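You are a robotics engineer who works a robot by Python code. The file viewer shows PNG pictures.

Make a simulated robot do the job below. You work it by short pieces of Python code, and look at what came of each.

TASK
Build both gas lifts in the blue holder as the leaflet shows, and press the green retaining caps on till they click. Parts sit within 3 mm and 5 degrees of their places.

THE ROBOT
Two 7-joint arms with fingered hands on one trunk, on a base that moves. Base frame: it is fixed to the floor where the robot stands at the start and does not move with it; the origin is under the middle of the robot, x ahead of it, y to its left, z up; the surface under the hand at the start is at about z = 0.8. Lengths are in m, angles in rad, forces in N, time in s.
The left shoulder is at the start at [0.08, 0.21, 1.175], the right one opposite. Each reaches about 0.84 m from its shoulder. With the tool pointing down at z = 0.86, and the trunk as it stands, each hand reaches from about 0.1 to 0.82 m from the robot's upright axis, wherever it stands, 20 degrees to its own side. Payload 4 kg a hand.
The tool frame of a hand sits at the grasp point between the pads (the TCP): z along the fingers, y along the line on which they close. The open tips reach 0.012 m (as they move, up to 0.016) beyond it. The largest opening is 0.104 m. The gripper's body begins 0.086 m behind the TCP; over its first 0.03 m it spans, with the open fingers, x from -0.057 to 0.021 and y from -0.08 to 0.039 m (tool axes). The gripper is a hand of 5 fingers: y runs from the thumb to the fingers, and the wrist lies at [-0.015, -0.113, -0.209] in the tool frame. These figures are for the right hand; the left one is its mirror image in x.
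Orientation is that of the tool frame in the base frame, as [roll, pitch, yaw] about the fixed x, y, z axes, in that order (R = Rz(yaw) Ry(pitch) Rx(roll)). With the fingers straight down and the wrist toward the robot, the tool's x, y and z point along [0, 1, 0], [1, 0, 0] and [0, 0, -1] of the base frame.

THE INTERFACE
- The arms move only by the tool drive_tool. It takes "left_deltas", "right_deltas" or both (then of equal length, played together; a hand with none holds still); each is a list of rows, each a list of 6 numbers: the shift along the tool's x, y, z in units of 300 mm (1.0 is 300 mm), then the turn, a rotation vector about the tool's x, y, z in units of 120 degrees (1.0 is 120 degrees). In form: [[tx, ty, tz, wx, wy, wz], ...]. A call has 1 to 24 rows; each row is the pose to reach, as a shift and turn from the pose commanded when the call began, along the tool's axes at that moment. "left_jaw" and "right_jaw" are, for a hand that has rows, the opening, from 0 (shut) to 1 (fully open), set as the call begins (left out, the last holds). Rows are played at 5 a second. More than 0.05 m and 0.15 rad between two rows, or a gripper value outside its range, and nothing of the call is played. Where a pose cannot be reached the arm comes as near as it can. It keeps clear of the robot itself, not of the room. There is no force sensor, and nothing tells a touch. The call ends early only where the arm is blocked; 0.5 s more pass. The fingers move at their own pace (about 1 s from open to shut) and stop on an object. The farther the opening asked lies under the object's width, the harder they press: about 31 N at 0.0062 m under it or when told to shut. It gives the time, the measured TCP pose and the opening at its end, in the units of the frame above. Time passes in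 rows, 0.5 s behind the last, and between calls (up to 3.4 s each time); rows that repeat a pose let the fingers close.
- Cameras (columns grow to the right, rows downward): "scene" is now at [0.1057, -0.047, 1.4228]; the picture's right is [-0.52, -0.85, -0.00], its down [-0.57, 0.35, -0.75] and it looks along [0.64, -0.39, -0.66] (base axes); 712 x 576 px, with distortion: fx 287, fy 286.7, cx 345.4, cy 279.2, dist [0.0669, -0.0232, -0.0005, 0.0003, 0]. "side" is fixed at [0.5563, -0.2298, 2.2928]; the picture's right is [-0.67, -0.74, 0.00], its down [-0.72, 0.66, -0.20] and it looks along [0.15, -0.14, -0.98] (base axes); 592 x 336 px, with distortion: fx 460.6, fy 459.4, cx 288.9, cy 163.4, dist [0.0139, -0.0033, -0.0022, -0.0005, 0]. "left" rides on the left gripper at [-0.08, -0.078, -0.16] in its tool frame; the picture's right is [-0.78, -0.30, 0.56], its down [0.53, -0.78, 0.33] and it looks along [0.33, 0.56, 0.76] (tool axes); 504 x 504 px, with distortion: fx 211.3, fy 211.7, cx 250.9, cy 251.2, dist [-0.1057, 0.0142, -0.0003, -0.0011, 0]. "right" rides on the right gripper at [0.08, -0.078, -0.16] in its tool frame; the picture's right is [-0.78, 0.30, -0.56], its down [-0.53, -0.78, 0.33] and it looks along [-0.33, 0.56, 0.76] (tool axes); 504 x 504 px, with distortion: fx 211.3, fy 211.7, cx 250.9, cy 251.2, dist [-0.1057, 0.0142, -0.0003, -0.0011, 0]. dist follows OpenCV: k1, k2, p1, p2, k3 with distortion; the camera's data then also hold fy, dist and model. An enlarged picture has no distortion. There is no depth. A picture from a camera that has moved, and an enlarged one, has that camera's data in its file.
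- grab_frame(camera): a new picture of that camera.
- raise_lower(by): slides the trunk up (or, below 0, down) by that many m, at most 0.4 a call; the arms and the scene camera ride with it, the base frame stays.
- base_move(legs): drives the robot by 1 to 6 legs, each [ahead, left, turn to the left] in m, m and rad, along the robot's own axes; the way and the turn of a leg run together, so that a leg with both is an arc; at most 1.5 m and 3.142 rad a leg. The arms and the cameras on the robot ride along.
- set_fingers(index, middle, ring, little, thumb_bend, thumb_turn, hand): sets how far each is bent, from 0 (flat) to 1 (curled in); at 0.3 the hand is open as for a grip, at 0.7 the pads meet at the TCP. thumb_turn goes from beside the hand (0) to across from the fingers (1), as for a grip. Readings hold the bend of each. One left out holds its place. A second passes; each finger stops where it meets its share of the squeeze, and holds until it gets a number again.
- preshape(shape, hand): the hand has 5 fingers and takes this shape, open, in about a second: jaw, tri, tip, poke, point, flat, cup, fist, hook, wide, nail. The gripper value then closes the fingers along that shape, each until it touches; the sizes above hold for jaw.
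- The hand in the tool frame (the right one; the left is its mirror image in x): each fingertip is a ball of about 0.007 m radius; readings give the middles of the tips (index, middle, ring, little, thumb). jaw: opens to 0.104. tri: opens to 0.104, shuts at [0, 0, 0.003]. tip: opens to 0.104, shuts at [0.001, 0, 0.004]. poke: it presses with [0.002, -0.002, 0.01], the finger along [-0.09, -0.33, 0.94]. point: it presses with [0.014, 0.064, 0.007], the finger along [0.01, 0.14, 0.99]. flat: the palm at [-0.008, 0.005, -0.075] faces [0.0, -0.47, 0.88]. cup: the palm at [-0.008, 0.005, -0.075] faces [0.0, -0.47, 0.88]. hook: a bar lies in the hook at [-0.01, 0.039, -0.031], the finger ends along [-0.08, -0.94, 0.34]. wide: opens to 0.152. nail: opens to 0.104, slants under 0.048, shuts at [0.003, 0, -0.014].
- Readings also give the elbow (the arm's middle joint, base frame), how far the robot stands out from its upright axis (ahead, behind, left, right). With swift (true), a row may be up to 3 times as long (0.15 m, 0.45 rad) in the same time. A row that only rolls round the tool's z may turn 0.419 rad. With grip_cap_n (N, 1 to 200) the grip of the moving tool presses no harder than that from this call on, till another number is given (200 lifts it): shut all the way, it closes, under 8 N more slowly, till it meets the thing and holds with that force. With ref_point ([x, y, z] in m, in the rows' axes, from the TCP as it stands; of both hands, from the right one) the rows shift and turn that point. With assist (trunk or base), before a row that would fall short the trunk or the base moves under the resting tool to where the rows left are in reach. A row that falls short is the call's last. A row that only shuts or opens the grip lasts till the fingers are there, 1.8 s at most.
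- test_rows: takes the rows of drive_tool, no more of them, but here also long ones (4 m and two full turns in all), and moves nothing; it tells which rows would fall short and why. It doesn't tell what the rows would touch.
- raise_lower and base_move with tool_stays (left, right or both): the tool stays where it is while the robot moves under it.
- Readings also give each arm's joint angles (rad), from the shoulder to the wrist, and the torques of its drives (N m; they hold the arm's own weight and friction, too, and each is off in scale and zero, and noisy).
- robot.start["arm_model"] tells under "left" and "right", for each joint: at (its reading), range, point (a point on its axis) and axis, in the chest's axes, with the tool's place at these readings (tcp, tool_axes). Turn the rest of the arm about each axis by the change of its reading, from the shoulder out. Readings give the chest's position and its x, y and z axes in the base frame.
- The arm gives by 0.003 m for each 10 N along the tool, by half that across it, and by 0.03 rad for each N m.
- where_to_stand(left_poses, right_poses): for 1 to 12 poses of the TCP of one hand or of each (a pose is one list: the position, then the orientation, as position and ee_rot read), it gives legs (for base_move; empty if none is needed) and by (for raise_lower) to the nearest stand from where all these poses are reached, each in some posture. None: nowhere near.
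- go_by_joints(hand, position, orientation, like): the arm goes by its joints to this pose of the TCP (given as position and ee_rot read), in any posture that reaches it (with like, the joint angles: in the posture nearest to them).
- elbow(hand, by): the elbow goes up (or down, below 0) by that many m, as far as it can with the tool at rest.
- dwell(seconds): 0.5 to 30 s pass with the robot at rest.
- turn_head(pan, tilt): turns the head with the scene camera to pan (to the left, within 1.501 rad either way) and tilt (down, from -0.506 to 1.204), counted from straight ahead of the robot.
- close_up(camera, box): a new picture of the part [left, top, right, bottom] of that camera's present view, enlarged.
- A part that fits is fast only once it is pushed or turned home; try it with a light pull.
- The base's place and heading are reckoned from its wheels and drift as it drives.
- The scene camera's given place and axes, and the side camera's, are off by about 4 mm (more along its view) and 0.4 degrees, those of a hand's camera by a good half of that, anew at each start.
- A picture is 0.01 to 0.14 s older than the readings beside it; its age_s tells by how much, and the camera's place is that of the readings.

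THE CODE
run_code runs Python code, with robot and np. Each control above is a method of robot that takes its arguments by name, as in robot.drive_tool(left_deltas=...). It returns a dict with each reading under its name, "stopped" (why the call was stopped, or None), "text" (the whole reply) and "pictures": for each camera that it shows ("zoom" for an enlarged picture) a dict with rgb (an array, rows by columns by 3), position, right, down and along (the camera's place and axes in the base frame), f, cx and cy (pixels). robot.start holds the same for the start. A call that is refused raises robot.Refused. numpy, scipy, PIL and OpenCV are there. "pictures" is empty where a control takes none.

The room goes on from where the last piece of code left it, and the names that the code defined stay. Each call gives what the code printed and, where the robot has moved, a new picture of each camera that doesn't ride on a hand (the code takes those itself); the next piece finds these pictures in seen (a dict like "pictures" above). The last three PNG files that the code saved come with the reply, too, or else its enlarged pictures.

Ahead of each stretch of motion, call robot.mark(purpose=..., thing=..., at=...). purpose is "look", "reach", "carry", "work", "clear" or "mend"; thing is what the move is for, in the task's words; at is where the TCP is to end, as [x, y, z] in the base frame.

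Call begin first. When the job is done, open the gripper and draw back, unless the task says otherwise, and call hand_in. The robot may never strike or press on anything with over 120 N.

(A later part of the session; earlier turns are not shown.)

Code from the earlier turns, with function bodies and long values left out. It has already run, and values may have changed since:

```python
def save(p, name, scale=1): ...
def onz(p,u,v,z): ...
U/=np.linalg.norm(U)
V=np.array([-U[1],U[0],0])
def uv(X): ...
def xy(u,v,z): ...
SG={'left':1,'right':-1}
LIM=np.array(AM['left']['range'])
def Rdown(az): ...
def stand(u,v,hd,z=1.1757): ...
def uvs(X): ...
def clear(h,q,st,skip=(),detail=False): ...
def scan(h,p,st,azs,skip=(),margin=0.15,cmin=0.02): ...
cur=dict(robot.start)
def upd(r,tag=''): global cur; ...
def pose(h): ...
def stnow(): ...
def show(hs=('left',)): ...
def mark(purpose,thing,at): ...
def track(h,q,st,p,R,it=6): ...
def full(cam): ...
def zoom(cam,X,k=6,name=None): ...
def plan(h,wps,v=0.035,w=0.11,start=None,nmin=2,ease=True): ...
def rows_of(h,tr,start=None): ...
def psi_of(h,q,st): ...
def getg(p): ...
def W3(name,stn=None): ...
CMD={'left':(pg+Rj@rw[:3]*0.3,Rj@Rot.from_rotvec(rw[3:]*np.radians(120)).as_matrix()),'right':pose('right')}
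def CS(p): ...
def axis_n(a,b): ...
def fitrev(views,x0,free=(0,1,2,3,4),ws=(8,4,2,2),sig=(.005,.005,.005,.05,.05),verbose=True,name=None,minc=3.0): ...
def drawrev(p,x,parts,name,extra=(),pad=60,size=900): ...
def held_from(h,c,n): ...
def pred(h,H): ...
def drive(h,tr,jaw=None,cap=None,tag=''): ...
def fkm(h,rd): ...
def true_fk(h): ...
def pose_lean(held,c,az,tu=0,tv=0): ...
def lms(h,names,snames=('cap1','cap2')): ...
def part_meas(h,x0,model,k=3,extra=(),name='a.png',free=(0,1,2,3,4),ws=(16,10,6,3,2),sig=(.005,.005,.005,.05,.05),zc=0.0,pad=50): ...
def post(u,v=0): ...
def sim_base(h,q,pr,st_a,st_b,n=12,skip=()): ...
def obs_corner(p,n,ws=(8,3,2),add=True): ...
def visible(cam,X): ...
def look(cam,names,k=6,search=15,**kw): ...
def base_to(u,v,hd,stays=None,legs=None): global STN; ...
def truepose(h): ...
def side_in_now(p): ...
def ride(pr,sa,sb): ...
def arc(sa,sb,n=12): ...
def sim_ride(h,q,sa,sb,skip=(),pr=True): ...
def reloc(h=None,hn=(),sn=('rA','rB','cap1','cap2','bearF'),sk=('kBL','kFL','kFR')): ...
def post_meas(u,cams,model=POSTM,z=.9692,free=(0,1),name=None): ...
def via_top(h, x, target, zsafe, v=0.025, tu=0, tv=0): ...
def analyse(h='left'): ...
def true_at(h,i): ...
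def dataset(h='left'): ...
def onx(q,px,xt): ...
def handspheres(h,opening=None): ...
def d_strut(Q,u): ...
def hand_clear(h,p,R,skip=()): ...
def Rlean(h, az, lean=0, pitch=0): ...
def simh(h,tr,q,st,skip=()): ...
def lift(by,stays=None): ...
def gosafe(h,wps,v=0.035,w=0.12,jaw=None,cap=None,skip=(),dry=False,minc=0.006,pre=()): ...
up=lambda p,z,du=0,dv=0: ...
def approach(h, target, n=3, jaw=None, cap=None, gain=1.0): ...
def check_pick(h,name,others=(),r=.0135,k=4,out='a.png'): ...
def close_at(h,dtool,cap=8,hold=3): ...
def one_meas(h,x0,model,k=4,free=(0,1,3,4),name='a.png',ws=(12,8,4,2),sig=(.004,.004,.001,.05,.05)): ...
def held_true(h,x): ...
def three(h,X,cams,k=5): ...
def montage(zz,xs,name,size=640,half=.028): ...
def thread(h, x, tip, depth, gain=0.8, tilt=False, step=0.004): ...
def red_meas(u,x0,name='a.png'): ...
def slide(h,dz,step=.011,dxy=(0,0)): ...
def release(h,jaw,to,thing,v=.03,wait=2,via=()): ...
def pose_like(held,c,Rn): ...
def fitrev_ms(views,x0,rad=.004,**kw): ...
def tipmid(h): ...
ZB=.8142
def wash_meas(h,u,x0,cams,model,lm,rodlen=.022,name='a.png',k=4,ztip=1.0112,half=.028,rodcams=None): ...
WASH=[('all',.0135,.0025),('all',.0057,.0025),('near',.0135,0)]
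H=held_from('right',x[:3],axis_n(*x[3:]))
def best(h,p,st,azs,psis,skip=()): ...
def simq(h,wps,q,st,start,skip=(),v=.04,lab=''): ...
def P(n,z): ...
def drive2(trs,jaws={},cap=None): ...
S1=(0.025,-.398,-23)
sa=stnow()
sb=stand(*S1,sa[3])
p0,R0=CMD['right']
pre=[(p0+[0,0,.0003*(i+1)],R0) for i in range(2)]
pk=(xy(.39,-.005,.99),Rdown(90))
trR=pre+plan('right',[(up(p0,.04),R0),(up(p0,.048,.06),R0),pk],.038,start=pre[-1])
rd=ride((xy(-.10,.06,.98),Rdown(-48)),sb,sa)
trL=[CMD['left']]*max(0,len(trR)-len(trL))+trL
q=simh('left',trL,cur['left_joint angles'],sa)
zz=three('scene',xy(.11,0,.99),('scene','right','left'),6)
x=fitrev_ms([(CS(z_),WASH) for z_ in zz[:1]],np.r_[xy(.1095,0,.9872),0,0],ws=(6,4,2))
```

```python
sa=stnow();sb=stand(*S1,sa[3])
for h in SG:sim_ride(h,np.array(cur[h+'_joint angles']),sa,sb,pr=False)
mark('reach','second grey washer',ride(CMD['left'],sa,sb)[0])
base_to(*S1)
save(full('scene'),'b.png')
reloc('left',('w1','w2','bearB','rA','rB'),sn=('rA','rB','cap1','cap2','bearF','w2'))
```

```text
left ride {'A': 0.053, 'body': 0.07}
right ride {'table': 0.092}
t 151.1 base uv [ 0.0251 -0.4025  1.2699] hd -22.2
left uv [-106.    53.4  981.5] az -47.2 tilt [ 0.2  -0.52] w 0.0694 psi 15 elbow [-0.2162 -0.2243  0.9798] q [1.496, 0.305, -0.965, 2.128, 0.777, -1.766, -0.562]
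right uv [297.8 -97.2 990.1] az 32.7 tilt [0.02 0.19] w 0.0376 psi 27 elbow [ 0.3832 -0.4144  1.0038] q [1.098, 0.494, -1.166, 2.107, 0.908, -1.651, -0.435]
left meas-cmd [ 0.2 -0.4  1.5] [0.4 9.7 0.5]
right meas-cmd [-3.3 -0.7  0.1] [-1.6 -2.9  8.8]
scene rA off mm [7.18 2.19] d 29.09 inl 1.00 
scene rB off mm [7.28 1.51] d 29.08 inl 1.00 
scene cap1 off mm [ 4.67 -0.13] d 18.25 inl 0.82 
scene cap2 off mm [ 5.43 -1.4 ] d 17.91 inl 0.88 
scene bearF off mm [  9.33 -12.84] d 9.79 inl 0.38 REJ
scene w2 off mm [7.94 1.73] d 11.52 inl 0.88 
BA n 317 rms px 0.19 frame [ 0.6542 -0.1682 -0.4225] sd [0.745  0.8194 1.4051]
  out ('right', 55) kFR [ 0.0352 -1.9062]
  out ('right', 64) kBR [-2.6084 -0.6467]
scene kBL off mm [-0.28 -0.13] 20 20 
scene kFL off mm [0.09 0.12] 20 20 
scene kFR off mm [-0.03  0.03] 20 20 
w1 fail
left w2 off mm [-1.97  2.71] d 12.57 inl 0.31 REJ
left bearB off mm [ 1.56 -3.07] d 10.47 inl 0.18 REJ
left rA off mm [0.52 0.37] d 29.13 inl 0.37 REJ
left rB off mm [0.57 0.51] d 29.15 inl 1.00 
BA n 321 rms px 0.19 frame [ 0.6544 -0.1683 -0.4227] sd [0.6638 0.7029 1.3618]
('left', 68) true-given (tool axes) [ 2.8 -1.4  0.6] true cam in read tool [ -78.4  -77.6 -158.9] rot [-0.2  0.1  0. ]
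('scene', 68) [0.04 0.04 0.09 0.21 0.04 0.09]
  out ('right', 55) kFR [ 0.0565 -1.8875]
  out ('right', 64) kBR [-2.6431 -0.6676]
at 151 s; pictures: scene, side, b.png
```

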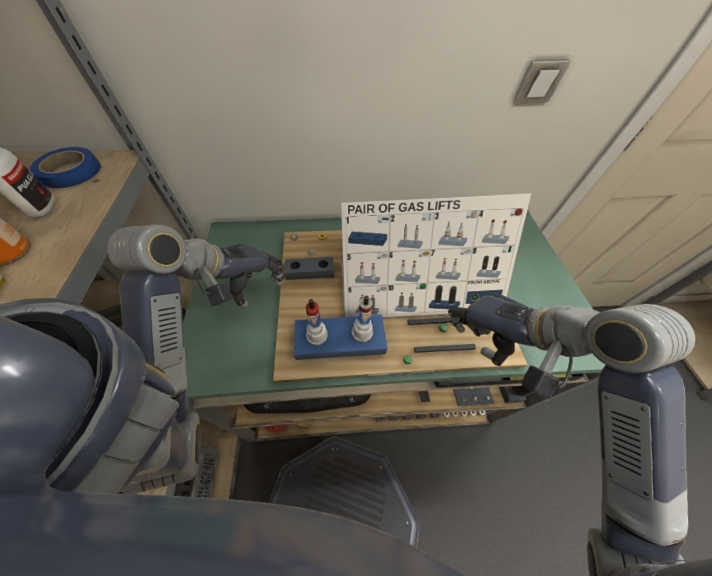

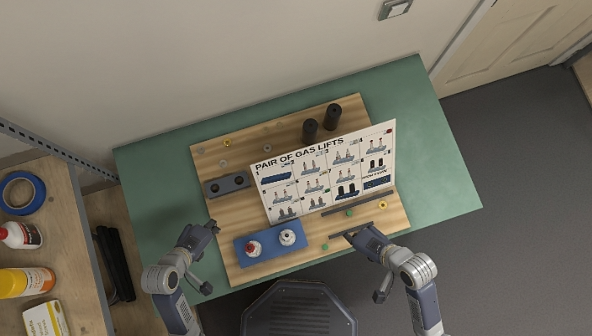

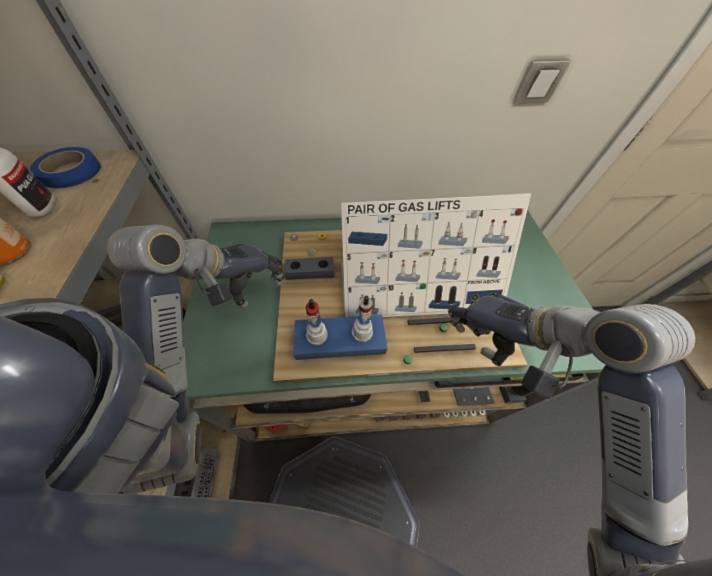

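```python
_hc0=hand_clear
def d_box(Q,lo,hi):
    return np.linalg.norm(np.maximum(0,np.maximum(np.array(lo)-Q,Q-np.array(hi))),axis=1)
def hand_clear(h,p,R,skip=()):
    D=_hc0(h,p,R,skip);hs,hr=handspheres(h);hs=np.r_[hs,[[0,-.05,-.028]]];hr=np.r_[hr,.014];Q=uvs(p+hs@R.T)
    D['rack']=(d_box(Q,(-.082,.198,.8),(.042,.242,.85))-hr).min();return D
for n in('w2','bearB','w1'):
    for az in range(-80,1,10):print(n,az,{k:round(d*1000) for k,d in hand_clear('left',P(n,.803),Rdown(az)).items() if d<.05 and k!='board'},scan('left',P(n,.803),stnow(),[az]))
st=stnow();az=-65
q,e=simq('left',[(xy(-.07,.2,.93),Rdown(-55)),(up(P('w2',.86),0,-.005,-.003),Rdown(az)),(P('w2',.84),Rdown(az))],np.array(cur['left_joint angles']),st,CMD['left'])
q,e=simq('left',[(P('w2',.803),Rdown(az))],q,st,e);print(q)
q,e=simq('left',[(P('w2',.84),Rdown(az)),(xy(-.06,.22,.94),Rdown(-60)),(xy(-.03,.06,1.02),Rdown(-55)),(xy(0,0,1.013),Rdown(-55)),(xy(0,0,.985),Rdown(-55))],q,st,e,('A',));print(q)
```

```text
w2 -80 {'rack': 26} 
w2 -70 {'rack': 19}  -70:[-30,130]
w2 -60 {'rack': 12}  -60:[-30,130]
w2 -50 {'rack': 5}  -50:[-30,130]
w2 -40 {'rack': 0}  -40:[-20,130]
w2 -30 {'leaf': 40, 'rack': -5}  -30:[-20,130]
w2 -20 {'leaf': 29, 'rack': -8}  -20:[-10,130]
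w2 -10 {'leaf': 26, 'rack': -10}  -10:[0,130]
w2 0 {'leaf': 34, 'rack': -10}  0:[10,130]
bearB -80 {'wall': 43} 
bearB -70 {'wall': 43} 
bearB -60 {'wall': 44} 
bearB -50 {'wall': 46} 
bearB -40 {'wall': 50} 
bearB -30 {}  -30:[-30,130]
bearB -20 {}  -20:[-30,130]
bearB -10 {}  -10:[-20,130]
bearB 0 {'leaf': 40}  0:[0,130]
w1 -80 {'wall': 41} 
w1 -70 {'wall': 41} 
w1 -60 {'wall': 42} 
w1 -50 {'wall': 44} 
w1 -40 {'wall': 48} 
w1 -30 {'wall': 50}  -30:[-30,130]
w1 -20 {'wall': 48}  -20:[-30,130]
w1 -10 {'wall': 48}  -10:[-30,130]
w1 0 {'wall': 49}  0:[-30,130]
    rows 10 err 0.000 lim j5 0.31 psi 40 {'hrack': 24}
    rows 3 err 0.000 lim j3 0.41 psi 40 {'hrack': 15}
[ 0.5206  0.9398 -0.785   0.4497  1.2681 -0.9753 -1.2307]
    rows 13 err 0.000 lim j5 0.27 psi 15 {'shelf': 41, 'hrack': 20}
[ 1.3791  0.2554 -1.3046  2.2683  0.5931 -1.7063 -0.3197]
at 151 s; pictures: none, as the robot has not moved
```

```python
az=-67;Rw=Rdown(az);tmL=np.array([-.0017,-.0003,-.015])
pw=np.r_[W3('w2')[:2],ZB+.035]-Rw@tmL
mark('reach','second grey washer',pw-[0,0,.031])
upd(robot.preshape(shape='nail',hand='left'))
gosafe('left',[(xy(-.07,.2,.93),Rdown(-57)),(up(pw,.022,-.005,-.003),Rw),(pw,Rw)],v=.038,jaw=.038/.104)
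d=check_pick('left','w2',('rB','bearB','w3'),k=4)
```

```text
rows 10 err 0.0000 lim 0.31 psi 40 q [ 0.56  0.96 -0.81  0.53  1.25 -1.05 -1.18] {'shelf': 0.05}
      hand {'rack': 25}
  meas-cmd mm [-0.5  1.7 -0.8] rot mrad [-2.3 13.1  0.2]
t 154.6 base uv [ 0.0235 -0.4041  1.2706] hd -21.7
left uv [-16.1 300.  833.4] az -67.0 tilt [ 0.43 -0.63] w 0.0376 psi 38 elbow [-0.1983 -0.0208  1.0837] q [0.553, 0.949, -0.761, 0.553, 1.215, -1.07, -1.175]
left w2 off mm [-0.37  1.31] d 11.00 inl 0.91 
left rB off mm [-0.21  1.69] d 29.24 inl 0.71 
left bearB off mm [ 2.54 -1.  ] d 10.99 inl 0.23 REJ
left w3 off mm [-0.71  1.72] d 10.88 inl 0.87 
BA n 324 rms px 0.19 frame [ 0.6546 -0.1685 -0.422 ] sd [0.6132 0.6314 1.2692]
('left', 70) true-given (tool axes) [ 1.5 -1.7  0.1] true cam in read tool [ -78.4  -77.3 -160.1] rot [0.7 0.1 1.2]
  out ('right', 55) kFR [ 0.0487 -1.8915]
  out ('right', 64) kBR [-2.6233 -0.6621]
true [-14.9 299.5 834. ] part in tool [-2.3 -1.5 18.3] tips [-0.0018, 0.0259, -0.0132] [-0.001, -0.0269, -0.0151]
at 155 s; pictures: scene, side, a.png
```

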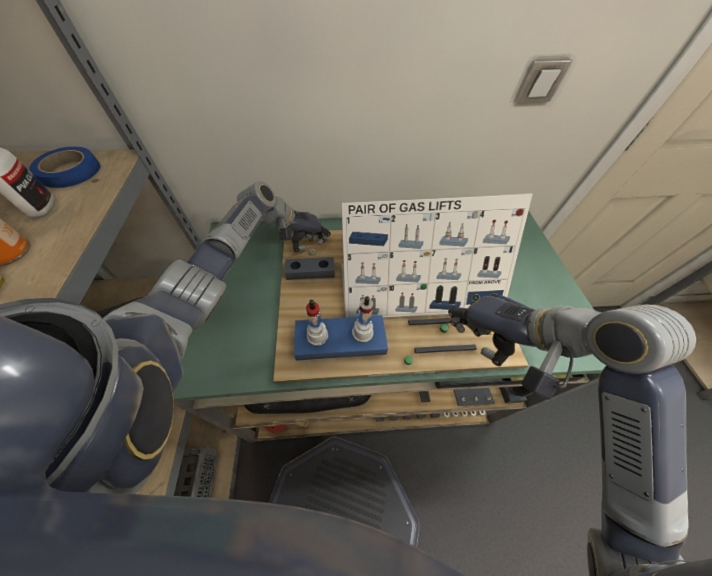

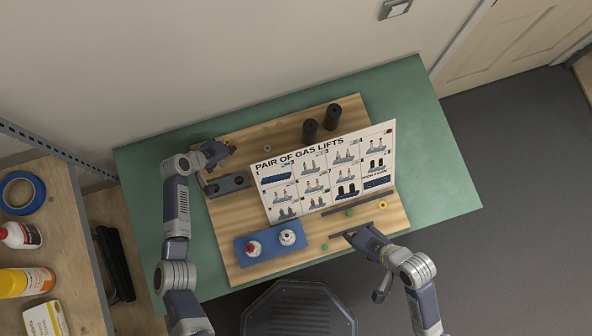

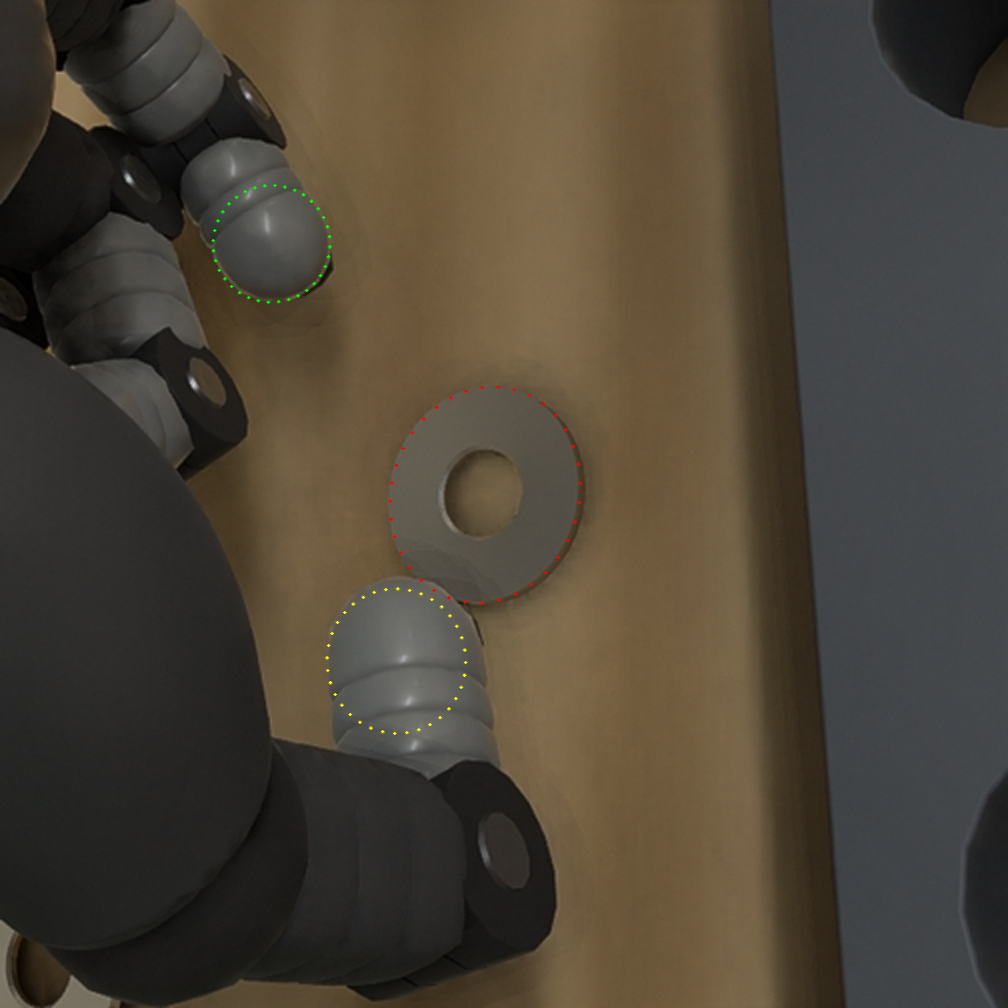

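```python
def nail_down(h,c,zs=ZB,gain=.8,press=.0030):
    p,R=truepose(h);tm=np.array([.0026*(1 if h=='right' else -1),-.0005,0]);tgt=np.r_[c[:2],zs-.0066]-R@tm;d=tgt-p;pc,Rc=CMD[h];print('  shift',np.round([d@U*1000,d@V*1000,d[2]*1000],1))
    lat=np.r_[d[:2]*gain,0];D=-d[2];zs_=[D*.35,D*.68,D-.003,D+.0005,D+press] if D>.016 else [D*.5,D,D+press]
    drive(h,[(pc+lat*min(1,(i+1)/2)-[0,0,k],Rc) for i,k in enumerate(zs_)]);print(cur[h+'_fingertips'][0],cur[h+'_fingertips'][4])
def nail_shut(h,cap=5):
    drive(h,[CMD[h]]*4,jaw=0,cap=cap);show((h,));print(cur[h+'_fingertips'][0],cur[h+'_fingertips'][4])
def nail_lift(h,model,zt=-.0062,hs=(.006,.013,.021,.029,.037)):
    p,R=CMD[h];drive(h,[(p+[0,0,k],R) for k in hs]);show((h,));print(cur[h+'_fingertips'][0],cur[h+'_fingertips'][4])
    return held_meas(h,model,zt)
def held_meas(h,model,zt=-.0062,name='a.png'):
    p,R=truepose(h);sx=1 if h=='right' else -1;z=zoom(h,p+R@[0.003*sx,0,zt],5);getg(z)
    x0=np.r_[p+R@[0.003*sx,-.0005,zt],0,0]
    x=fitrev_ms([(CS(z),model)],x0,ws=(12,8,4,2),sig=(.004,.004,.0007,.1,.1));drawrev(CS(z),x,model,name,pad=120)
    print('in tool',np.round(R.T@(x[:3]-p)*1000,1));return (R.T@(x[:3]-p),R.T@axis_n(*x[3:]))
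WASH=[('all',.0135,.002),('all',.0056,.002),('near',.0135,0)]
nail_down('left',W3('w2'));nail_shut('left')
mark('carry','second grey washer',xy(0,0,.985))
H=nail_lift('left',WASH)
```

```text
shift [ -0.9  -0.3 -26.5]
  meas-cmd mm [1.3 0.1 2.9] rot mrad [-5.4 11.1  0.3]
[-0.0025, 0.0246, -0.0152] [-0.001, -0.0269, -0.0151]
  meas-cmd mm [1.9 0.8 2.6] rot mrad [-3.4  8.1  1.2]
t 157.2 base uv [ 0.0232 -0.4044  1.2693] hd -21.7
left uv [-14.2 298.6 807.3] az -67.0 tilt [ 0.37 -0.34] w 0.0209 psi 37 elbow [-0.1875 -0.0192  1.0803] q [0.503, 0.953, -0.726, 0.426, 1.246, -1.014, -1.272]
[-0.0035, 0.0161, -0.0143] [-0.0023, -0.0212, -0.0162]
  meas-cmd mm [-0.6  0.  -2.3] rot mrad [-1.3 13.   2.2]
t 159.2 base uv [ 0.0232 -0.4044  1.27  ] hd -21.7
left uv [-16.7 297.8 839.4] az -66.9 tilt [ 0.38 -0.65] w 0.0187 psi 39 elbow [-0.2047 -0.0208  1.0848] q [0.572, 0.955, -0.794, 0.583, 1.229, -1.079, -1.152]
[-0.0032, 0.0168, -0.0127] [-0.0018, -0.0188, -0.0149]
rev [-14.55 296.52 844.34] tilt deg [2.22 0.73] inl 87 of 150
in tool [-2.1  1.5 -4.9]
at 159 s; pictures: scene, side, a.png
```

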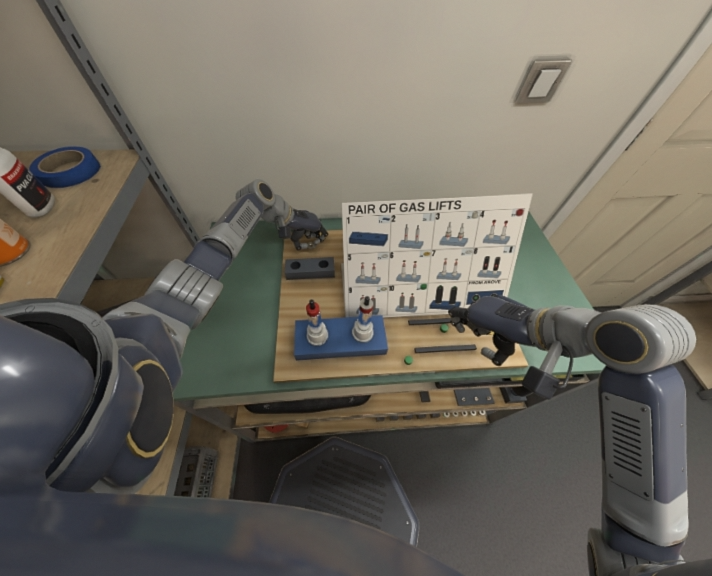

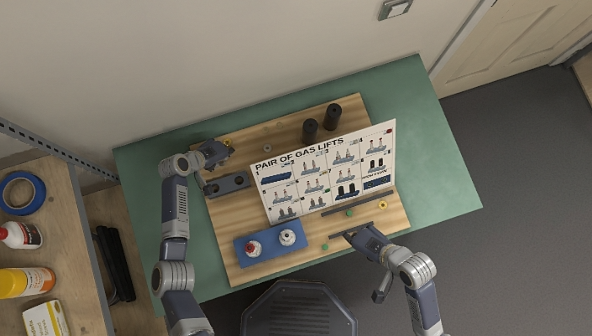

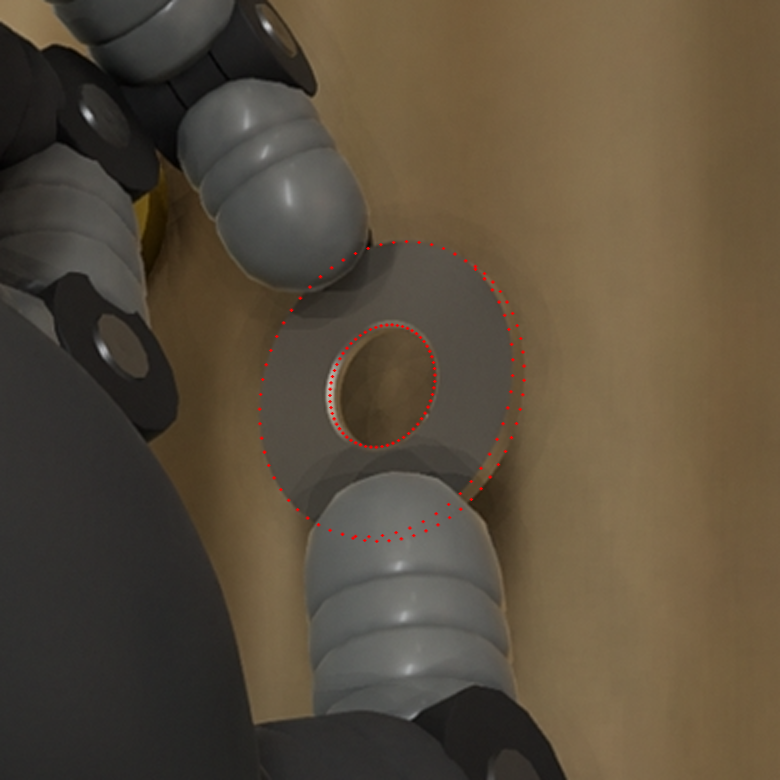

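```python
H=(np.array([-.0028,.0003,-.0055]),np.array([0,0,-1.]))
pe,Re=pose_lean(H,xy(-.0005,0,1.0205),-58)
gosafe('left',[(xy(-.055,.22,.94),Rdown(-62)),(xy(-.03,.07,1.018),Re),(pe,Re)],v=.036,skip=('A',))
LML={'left':['kFL','kFR','kBL','rB'],'right':['cap1','kFR','kFL'],'scene':['cap1','kFR','kFL']}
x,xr,zz=wash_meas('left',0,pred('left',H),('left','right','scene'),WASH,LML)
```

```text
rows 13 err 0.0000 lim 0.24 psi 23 q [ 1.19  0.43 -1.11  2.28  0.77 -1.76 -0.21] {'leaf': 0.073, 'shelf': 0.045, 'B': 0.068}
      hand {'rack': 25}
  meas-cmd mm [-2.7  1.  -0.9] rot mrad [ 0.2 10.1 -3.5]
t 162.3 base uv [ 0.0232 -0.4044  1.2698] hd -21.7
left uv [  -4.9    3.2 1014.1] az -58.2 tilt [ 0.22 -0.54] w 0.0186 psi 22 elbow [-0.2386 -0.1842  0.99  ] q [1.185, 0.421, -1.087, 2.276, 0.777, -1.777, -0.223]
left kFL off mm [-1.93 -0.03] 19 20 
left kFR no edges
left kBL off mm [-2.   -0.61] 20 14 
left rB off mm [-24.02   9.88] d 89.33 inl 0.03 REJ
right cap1 off mm [-0.73  0.69] d 18.29 inl 0.81 
right kFR off mm [-0.66  0.75] 20 20 
right kFL off mm [-0.81  1.19] 19 20 
scene cap1 off mm [-0.06 -0.53] d 18.31 inl 0.84 
scene kFR off mm [-0.16 -0.49] 20 20 
scene kFL off mm [-0.1  -0.31] 20 20 
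BA n 332 rms px 0.19 frame [ 0.6547 -0.1681 -0.4225] sd [0.5264 0.5203 1.1461]
  out ('right', 55) kFR [ 0.0459 -1.9002]
  out ('right', 64) kBR [-2.6286 -0.6756]
rev [  -3.49    0.66 1020.85] tilt deg [0.43 0.12] inl 218 of 450
rev [  -0.48   -0.14 1011.2 ] tilt deg [0. 0.] inl 90 of 264
at 162 s; pictures: scene, side, a.png
```

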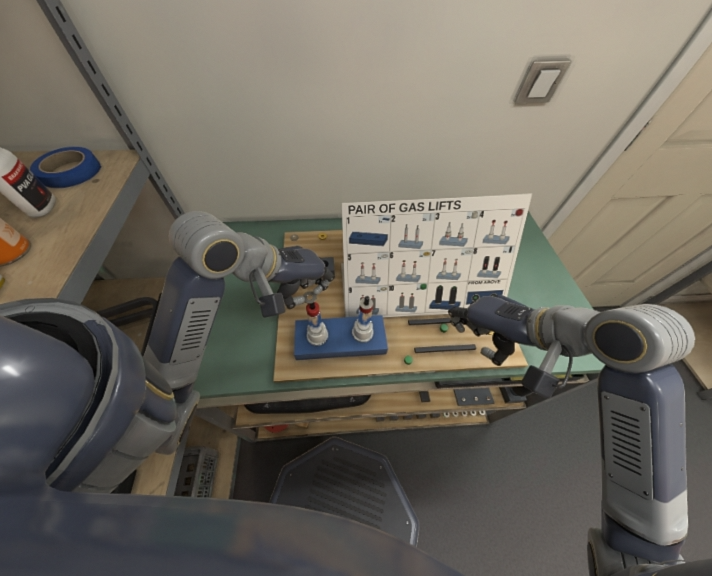

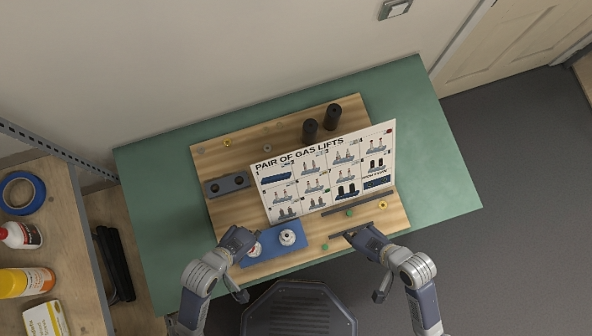

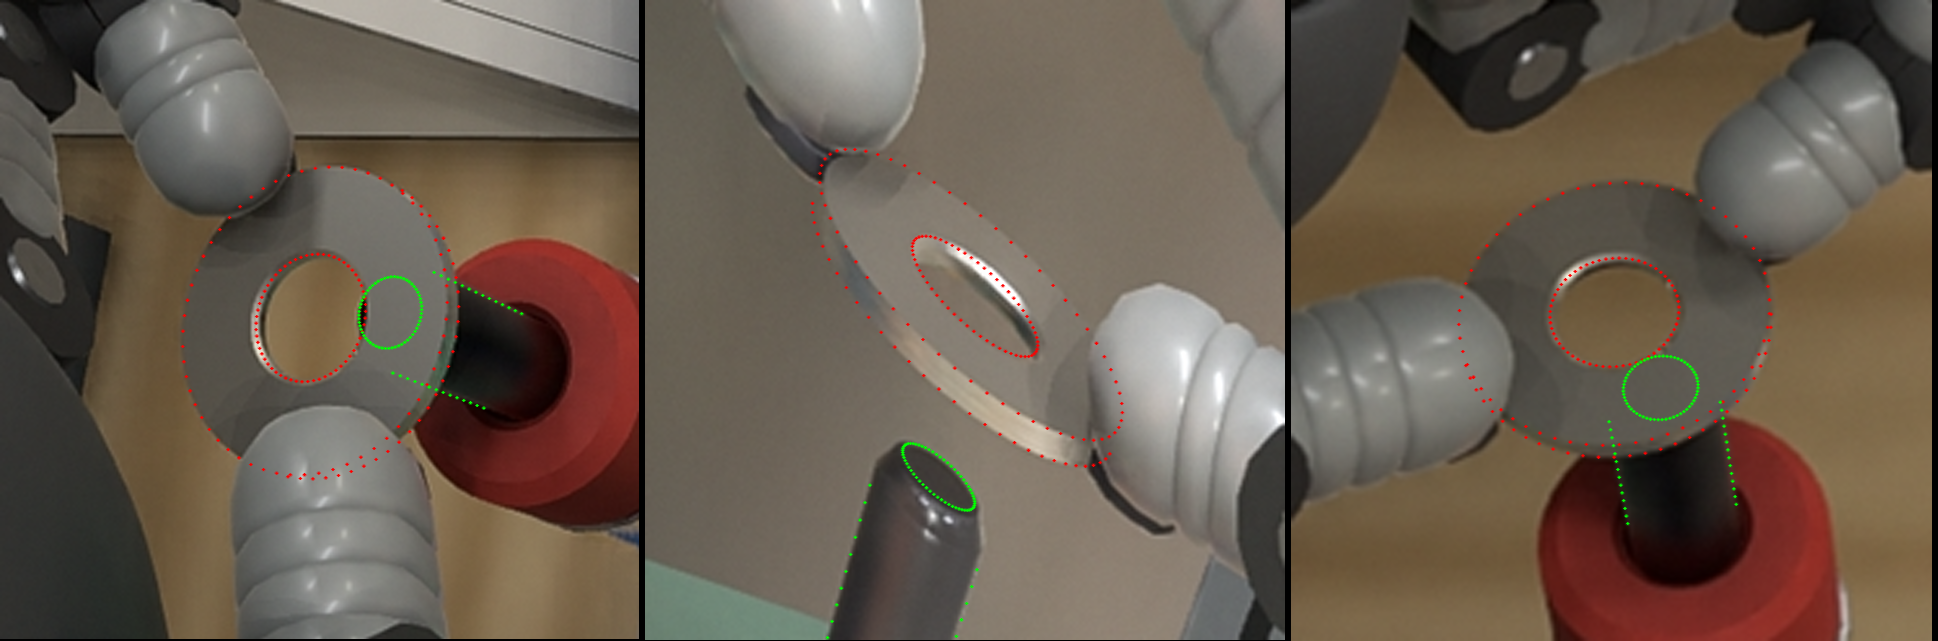

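```python
H=held_from('left',x[:3],axis_n(*x[3:]))
LML['left']=['kFL','kBL']
thread('left',x,xr[:3],.006)
x,xr,zz=wash_meas('left',0,pred('left',H),('left','right','scene'),WASH,LML)
```

```text
meas-cmd mm [-1.4 -0.3  1. ] rot mrad [-0.  12.1 -3.5]
t 164.0 base uv [ 0.0238 -0.4043  1.2696] hd -21.7
left uv [  -0.8    1.3 1000.3] az -58.2 tilt [ 0.29 -0.63] w 0.0186 psi 19 elbow [-0.2253 -0.2061  0.9849] q [1.246, 0.34, -1.162, 2.267, 0.705, -1.747, -0.286]
left kFL off mm [0.61 0.41] 20 20 
left kBL off mm [0.37 0.19] 20 15 
right cap1 off mm [-0.27  0.63] d 18.31 inl 0.81 
right kFR off mm [-0.22  0.65] 20 20 
right kFL off mm [-0.41  0.98] 19 20 
scene cap1 off mm [ 0.26 -0.48] d 18.30 inl 0.83 
scene kFR off mm [ 0.14 -0.48] 20 20 
scene kFL off mm [ 0.18 -0.39] 20 20 
BA n 340 rms px 0.19 frame [ 0.6547 -0.1681 -0.4226] sd [0.4895 0.4779 1.0985]
  out ('right', 55) kFR [ 0.0486 -1.909 ]
  out ('right', 64) kBR [-2.6525 -0.6869]
rev [   0.5    -1.7  1005.06] tilt deg [-0.23 -0.66] inl 209 of 450
rev [  -0.01   -1.11 1011.2 ] tilt deg [0. 0.] inl 114 of 264
at 164 s; pictures: scene, side, a.png
```

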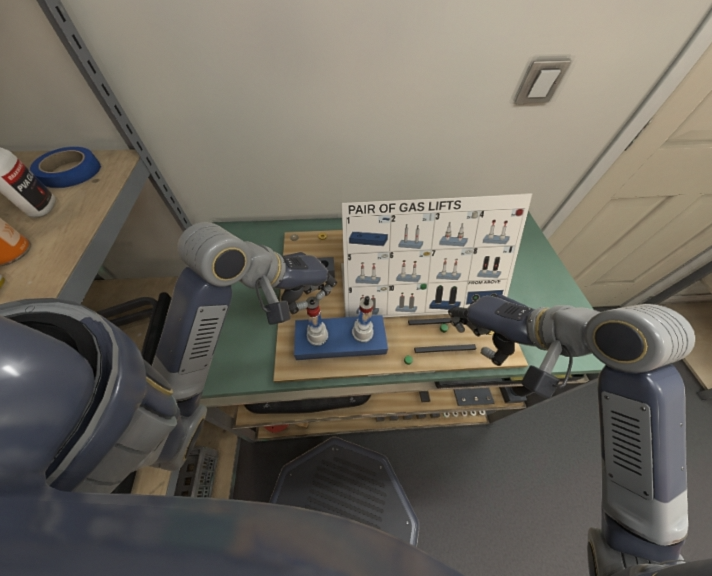

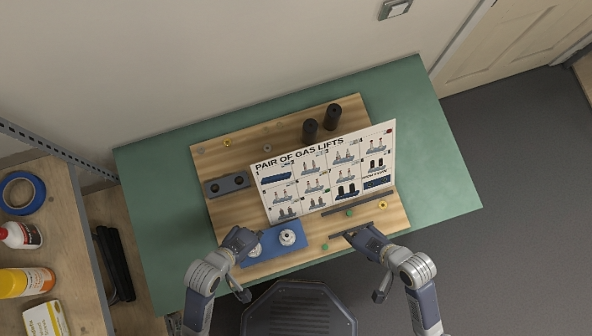

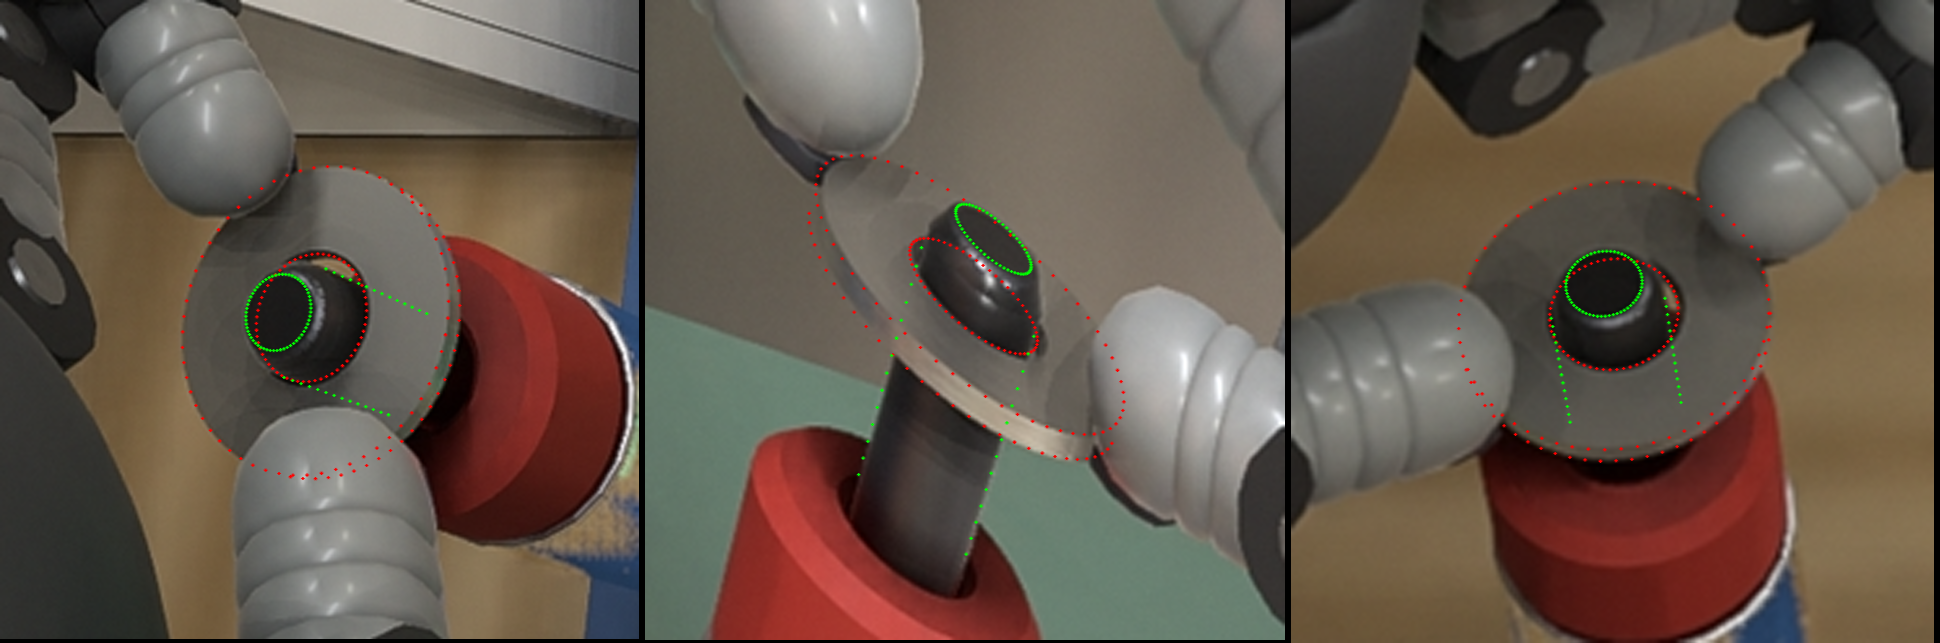

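```python
slide('left',.0163,step=.008,dxy=(-.0005,.0009))
p0,R0=CMD['left']
release('left',.038/.104,(up(p0,.042,-.012,.03),R0),'second grey washer',via=[(up(p0,.034),R0)],v=.025)
zz=three('scene',xy(0,0,.99),('scene','right','left'),6)
x=fitrev_ms([(CS(z_),WASH) for z_ in zz[:2]],np.r_[xy(0,0,.9872),0,0],ws=(6,4,2));montage(zz,[(x,WASH)],'a.png')
```

```text
meas-cmd mm [ 0.6 -0.2  1.3] rot mrad [-0.  12.1 -3.5]
t 164.9 base uv [ 0.0238 -0.4043  1.2696] hd -21.7
left uv [  0.7   2.4 984.3] az -58.2 tilt [ 0.29 -0.63] w 0.0186 psi 14 elbow [-0.2101 -0.2254  0.9783] q [1.314, 0.25, -1.213, 2.244, 0.639, -1.728, -0.38]
rows 7 err 0.0000 lim 0.24 psi 27 q [ 1.13  0.55 -1.01  2.18  0.87 -1.74 -0.21] {'shelf': 0.065, 'B': 0.06, 'A': 0.01, 'body': 0.064}
  meas-cmd mm [-1.5  1.  -1.4] rot mrad [-0.  12.1 -3.5]
t 167.5 base uv [ 0.0238 -0.4043  1.2696] hd -21.7
left uv [ -13.4   33.5 1023.6] az -58.2 tilt [ 0.29 -0.63] w 0.0369 psi 26 elbow [-0.2526 -0.1542  1.0064] q [1.127, 0.539, -0.998, 2.182, 0.873, -1.752, -0.215]
rev [  0.11   0.18 987.31] tilt deg [-0.05  0.01] inl 122 of 300
at 168 s; pictures: scene, side, a.png
```

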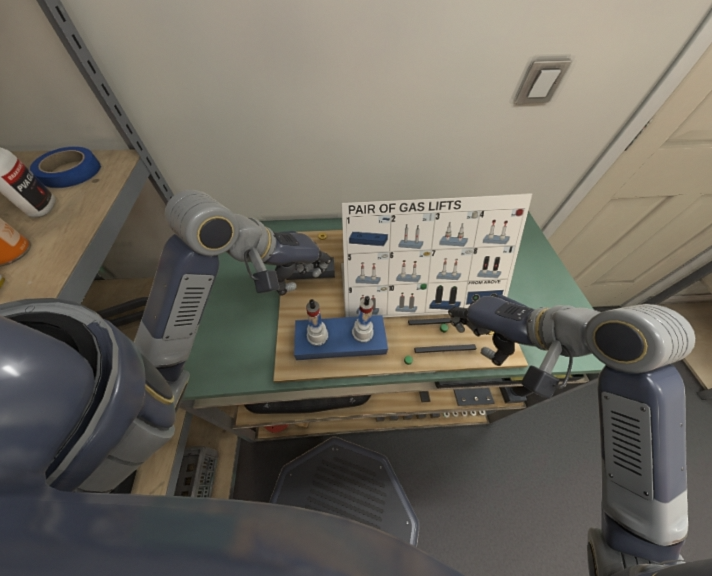

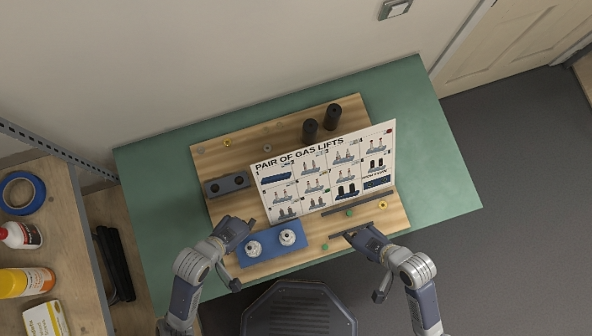

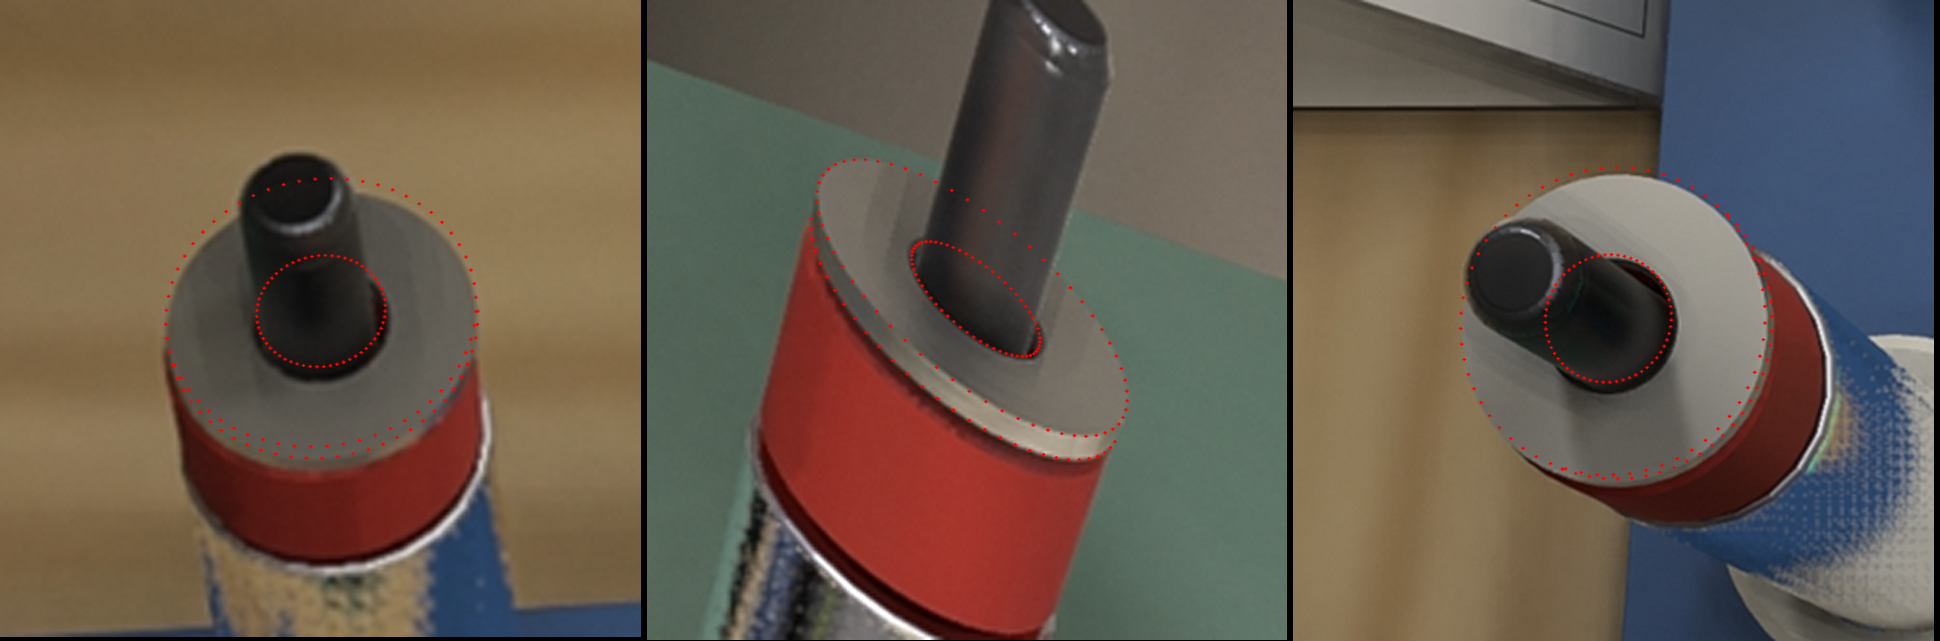

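```python
st=stnow()
for az in(-25,-20,-15):
    Rw=Rdown(az);pw=np.r_[W3('bearB')[:2],ZB+.037]-Rw@tmL
    q,e=simq('left',[(xy(-.055,.21,.95),Rdown(-42)),(up(pw,.025,-.012,-.012),Rw),(pw,Rw)],np.array(cur['left_joint angles']),st,CMD['left'],('A',))
    q,e=simq('left',[(pw-[0,0,.033],Rw)],q,st,e);print(az,q)
```

```text
rows 12 err 0.000 lim j5 0.29 psi 40 {'leaf': 28, 'wall': 50, 'hleaf': 28, 'hwall': 50}
    rows 3 err 0.000 lim j3 0.27 psi 40 {'wall': 50, 'hwall': 50}
-25 [ 0.3073  1.0033 -0.7534  0.3033  0.8131 -0.6026 -0.2467]
    rows 12 err 0.000 lim j5 0.29 psi 40 {'leaf': 21, 'wall': 49, 'hleaf': 21, 'hwall': 49}
    rows 3 err 0.000 lim j3 0.31 psi 40 {'wall': 49, 'hwall': 49}
-20 [ 0.3091  0.9858 -0.7731  0.3474  0.6886 -0.6062 -0.0441]
    rows 13 err 0.000 lim j5 0.29 psi 40 {'leaf': 14, 'wall': 49, 'hleaf': 14, 'hwall': 49}
    rows 3 err 0.000 lim j3 0.34 psi 41 {'wall': 49, 'hwall': 49}
-15 [ 0.3037  0.9744 -0.7851  0.3761  0.5696 -0.6188  0.1468]
at 168 s; pictures: none, as the robot has not moved
```

```python
az=-23;Rw=Rdown(az);pw=np.r_[W3('bearB')[:2],ZB+.037]-Rw@tmL
mark('reach','first yellow bearing',pw-[0,0,.033])
gosafe('left',[(xy(-.06,.21,.95),Rdown(-43)),(up(pw,.025,-.014,-.012),Rw),(pw,Rw)],v=.038,skip=('A',))
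d=check_pick('left','bearB',('rB','w3','br1'),k=4)
```

```text
rows 13 err 0.0000 lim 0.29 psi 40 q [ 0.38  0.99 -0.79  0.49  0.69 -0.72 -0.07] {'leaf': 0.027, 'shelf': 0.056, 'wall': 0.05}
      hand {'leaf': 27}
  meas-cmd mm [0.2 0.4 0.8] rot mrad [-4.  12.6 -4.8]
t 170.7 base uv [ 0.0238 -0.4043  1.27  ] hd -21.7
left uv [ 17.5 362.6 837. ] az -23.3 tilt [ 0.5  -0.57] w 0.037 psi 39 elbow [-0.1578 -0.0103  1.0918] q [0.384, 0.972, -0.777, 0.525, 0.684, -0.737, -0.07]
left bearB off mm [0.17 0.8 ] d 11.10 inl 0.94 
left rB off mm [-0.04  0.39] d 29.29 inl 0.60 
left w3 off mm [0.28 0.52] d 11.94 inl 0.73 
left br1 off mm [-0.07  0.32] d 11.18 inl 0.78 
BA n 344 rms px 0.19 frame [ 0.6548 -0.1682 -0.4227] sd [0.4637 0.4503 1.0582]
('left', 78) true-given (tool axes) [ 2.6 -1.7  0.6] true cam in read tool [ -77.4  -78.7 -159.1] rot [ 0.5 -0.1 -0.8]
  out ('right', 55) kFR [ 0.0406 -1.9157]
  out ('right', 64) kBR [-2.6713 -0.701 ]
true [ 16.9 362.5 836.9] part in tool [-1.8 -0.1 19.1] tips [-0.0007, 0.0259, -0.0125] [-0.0019, -0.0273, -0.0146]
at 171 s; pictures: scene, side, a.png
```

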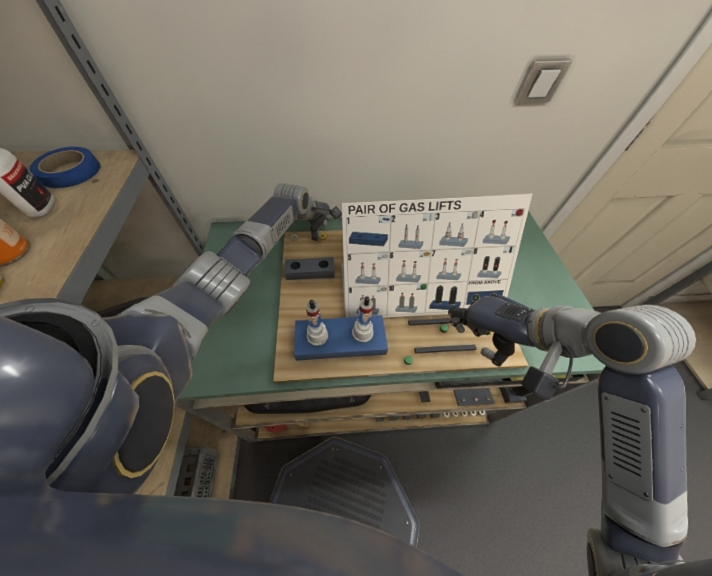

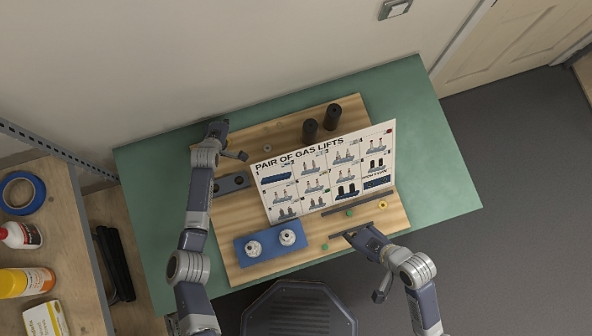

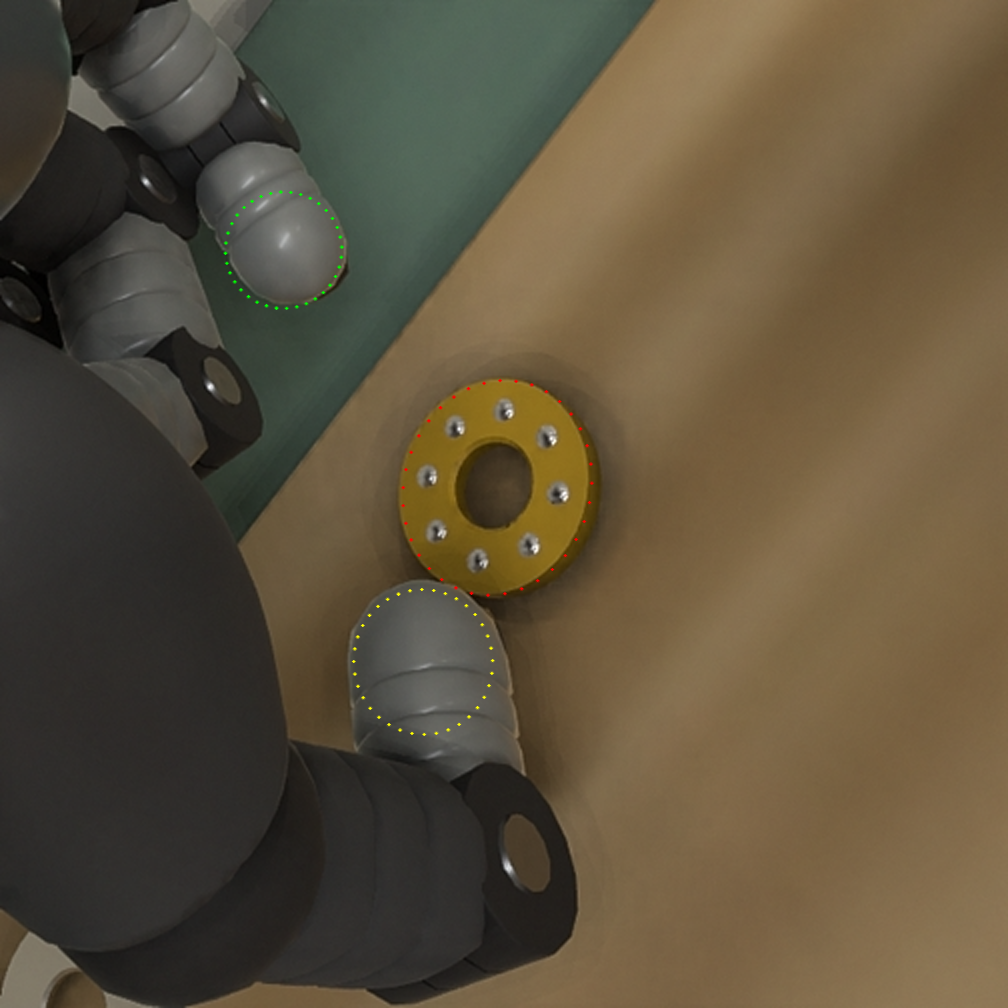

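```python
z=zoom('left',W3('bearB'),4);getg(z);q=CS(z);k=z['rgb'].shape[0]/1008
print([np.round(uv(onz(q,a*k,b*k,ZB))*1000,1) for a,b in((405,330),(240,540),(655,0))],uv(W3('bearB')))
BEAR=[('all',.0135,.004),('all',.0055,.004),('near',.0135,0)]
for hh in(.003,.0035,.004,.0045,.005):
    M=[('all',.0135,hh),('all',.0055,hh),('near',.0135,0)];x=fitrev([(q,M)],np.r_[W3('bearB')[:2],.8185-hh,0,0],free=(0,1),ws=(4,2))
```

```text
[array([ 24.8, 389.2, 814.2]), array([-13.1, 389.7, 814.2]), array([ 81.3, 389.6, 814.2])] [0.0187 0.3615 0.8178]
rev [ 18.81 361.31 815.5 ] tilt deg [0. 0.] inl 90 of 150
rev [ 18.7  361.53 815.  ] tilt deg [0. 0.] inl 101 of 150
rev [ 18.66 361.62 814.5 ] tilt deg [0. 0.] inl 93 of 150
rev [ 18.67 361.62 814.  ] tilt deg [0. 0.] inl 76 of 150
rev [ 18.67 361.59 813.5 ] tilt deg [0. 0.] inl 72 of 150
at 171 s; pictures: 758_zoom.png
```

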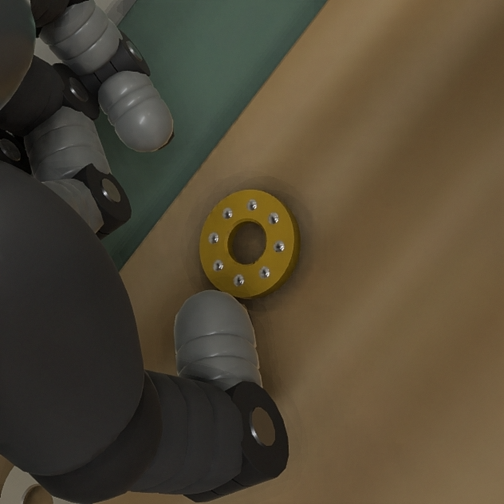

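```python
BEAR=[('all',.0135,.0042),('all',.0055,.0042),('near',.0135,.0007)]
nail_down('left',W3('bearB'),press=.002);nail_shut('left')
mark('carry','first yellow bearing',xy(0,0,.987))
H=nail_lift('left',BEAR)
```

```text
shift [ -0.4   0.5 -29.3]
  meas-cmd mm [-0.   2.2  2.9] rot mrad [-6.3  9.2 -3.8]
[-0.0022, 0.0249, -0.0144] [-0.0019, -0.0273, -0.0146]
  meas-cmd mm [2.  3.  0.9] rot mrad [-5.6  8.4 -3.8]
t 173.5 base uv [ 0.0238 -0.4044  1.2714] hd -21.7
left uv [ 18.9 365.4 805.8] az -23.2 tilt [ 0.49 -0.31] w 0.0241 psi 38 elbow [-0.1418 -0.0079  1.0926] q [0.318, 0.984, -0.738, 0.358, 0.744, -0.621, -0.161]
[-0.0032, 0.0171, -0.0156] [-0.0013, -0.0202, -0.0155]
  meas-cmd mm [ 2.   0.6 -1.6] rot mrad [-4.1 11.2 -3.8]
t 174.9 base uv [ 0.0238 -0.4044  1.2703] hd -21.7
left uv [ 19.  363.  840.3] az -23.2 tilt [ 0.48 -0.49] w 0.0199 psi 41 elbow [-0.1628 -0.0114  1.0921] q [0.393, 0.984, -0.817, 0.531, 0.709, -0.737, -0.051]
[-0.0028, 0.0163, -0.0131] [-0.0019, -0.019, -0.0143]
rev [ 19.77 363.9  843.13] tilt deg [ 6.78 -7.25] inl 78 of 150
in tool [-0.4  1.1 -2.8]
at 175 s; pictures: scene, side, a.png
```

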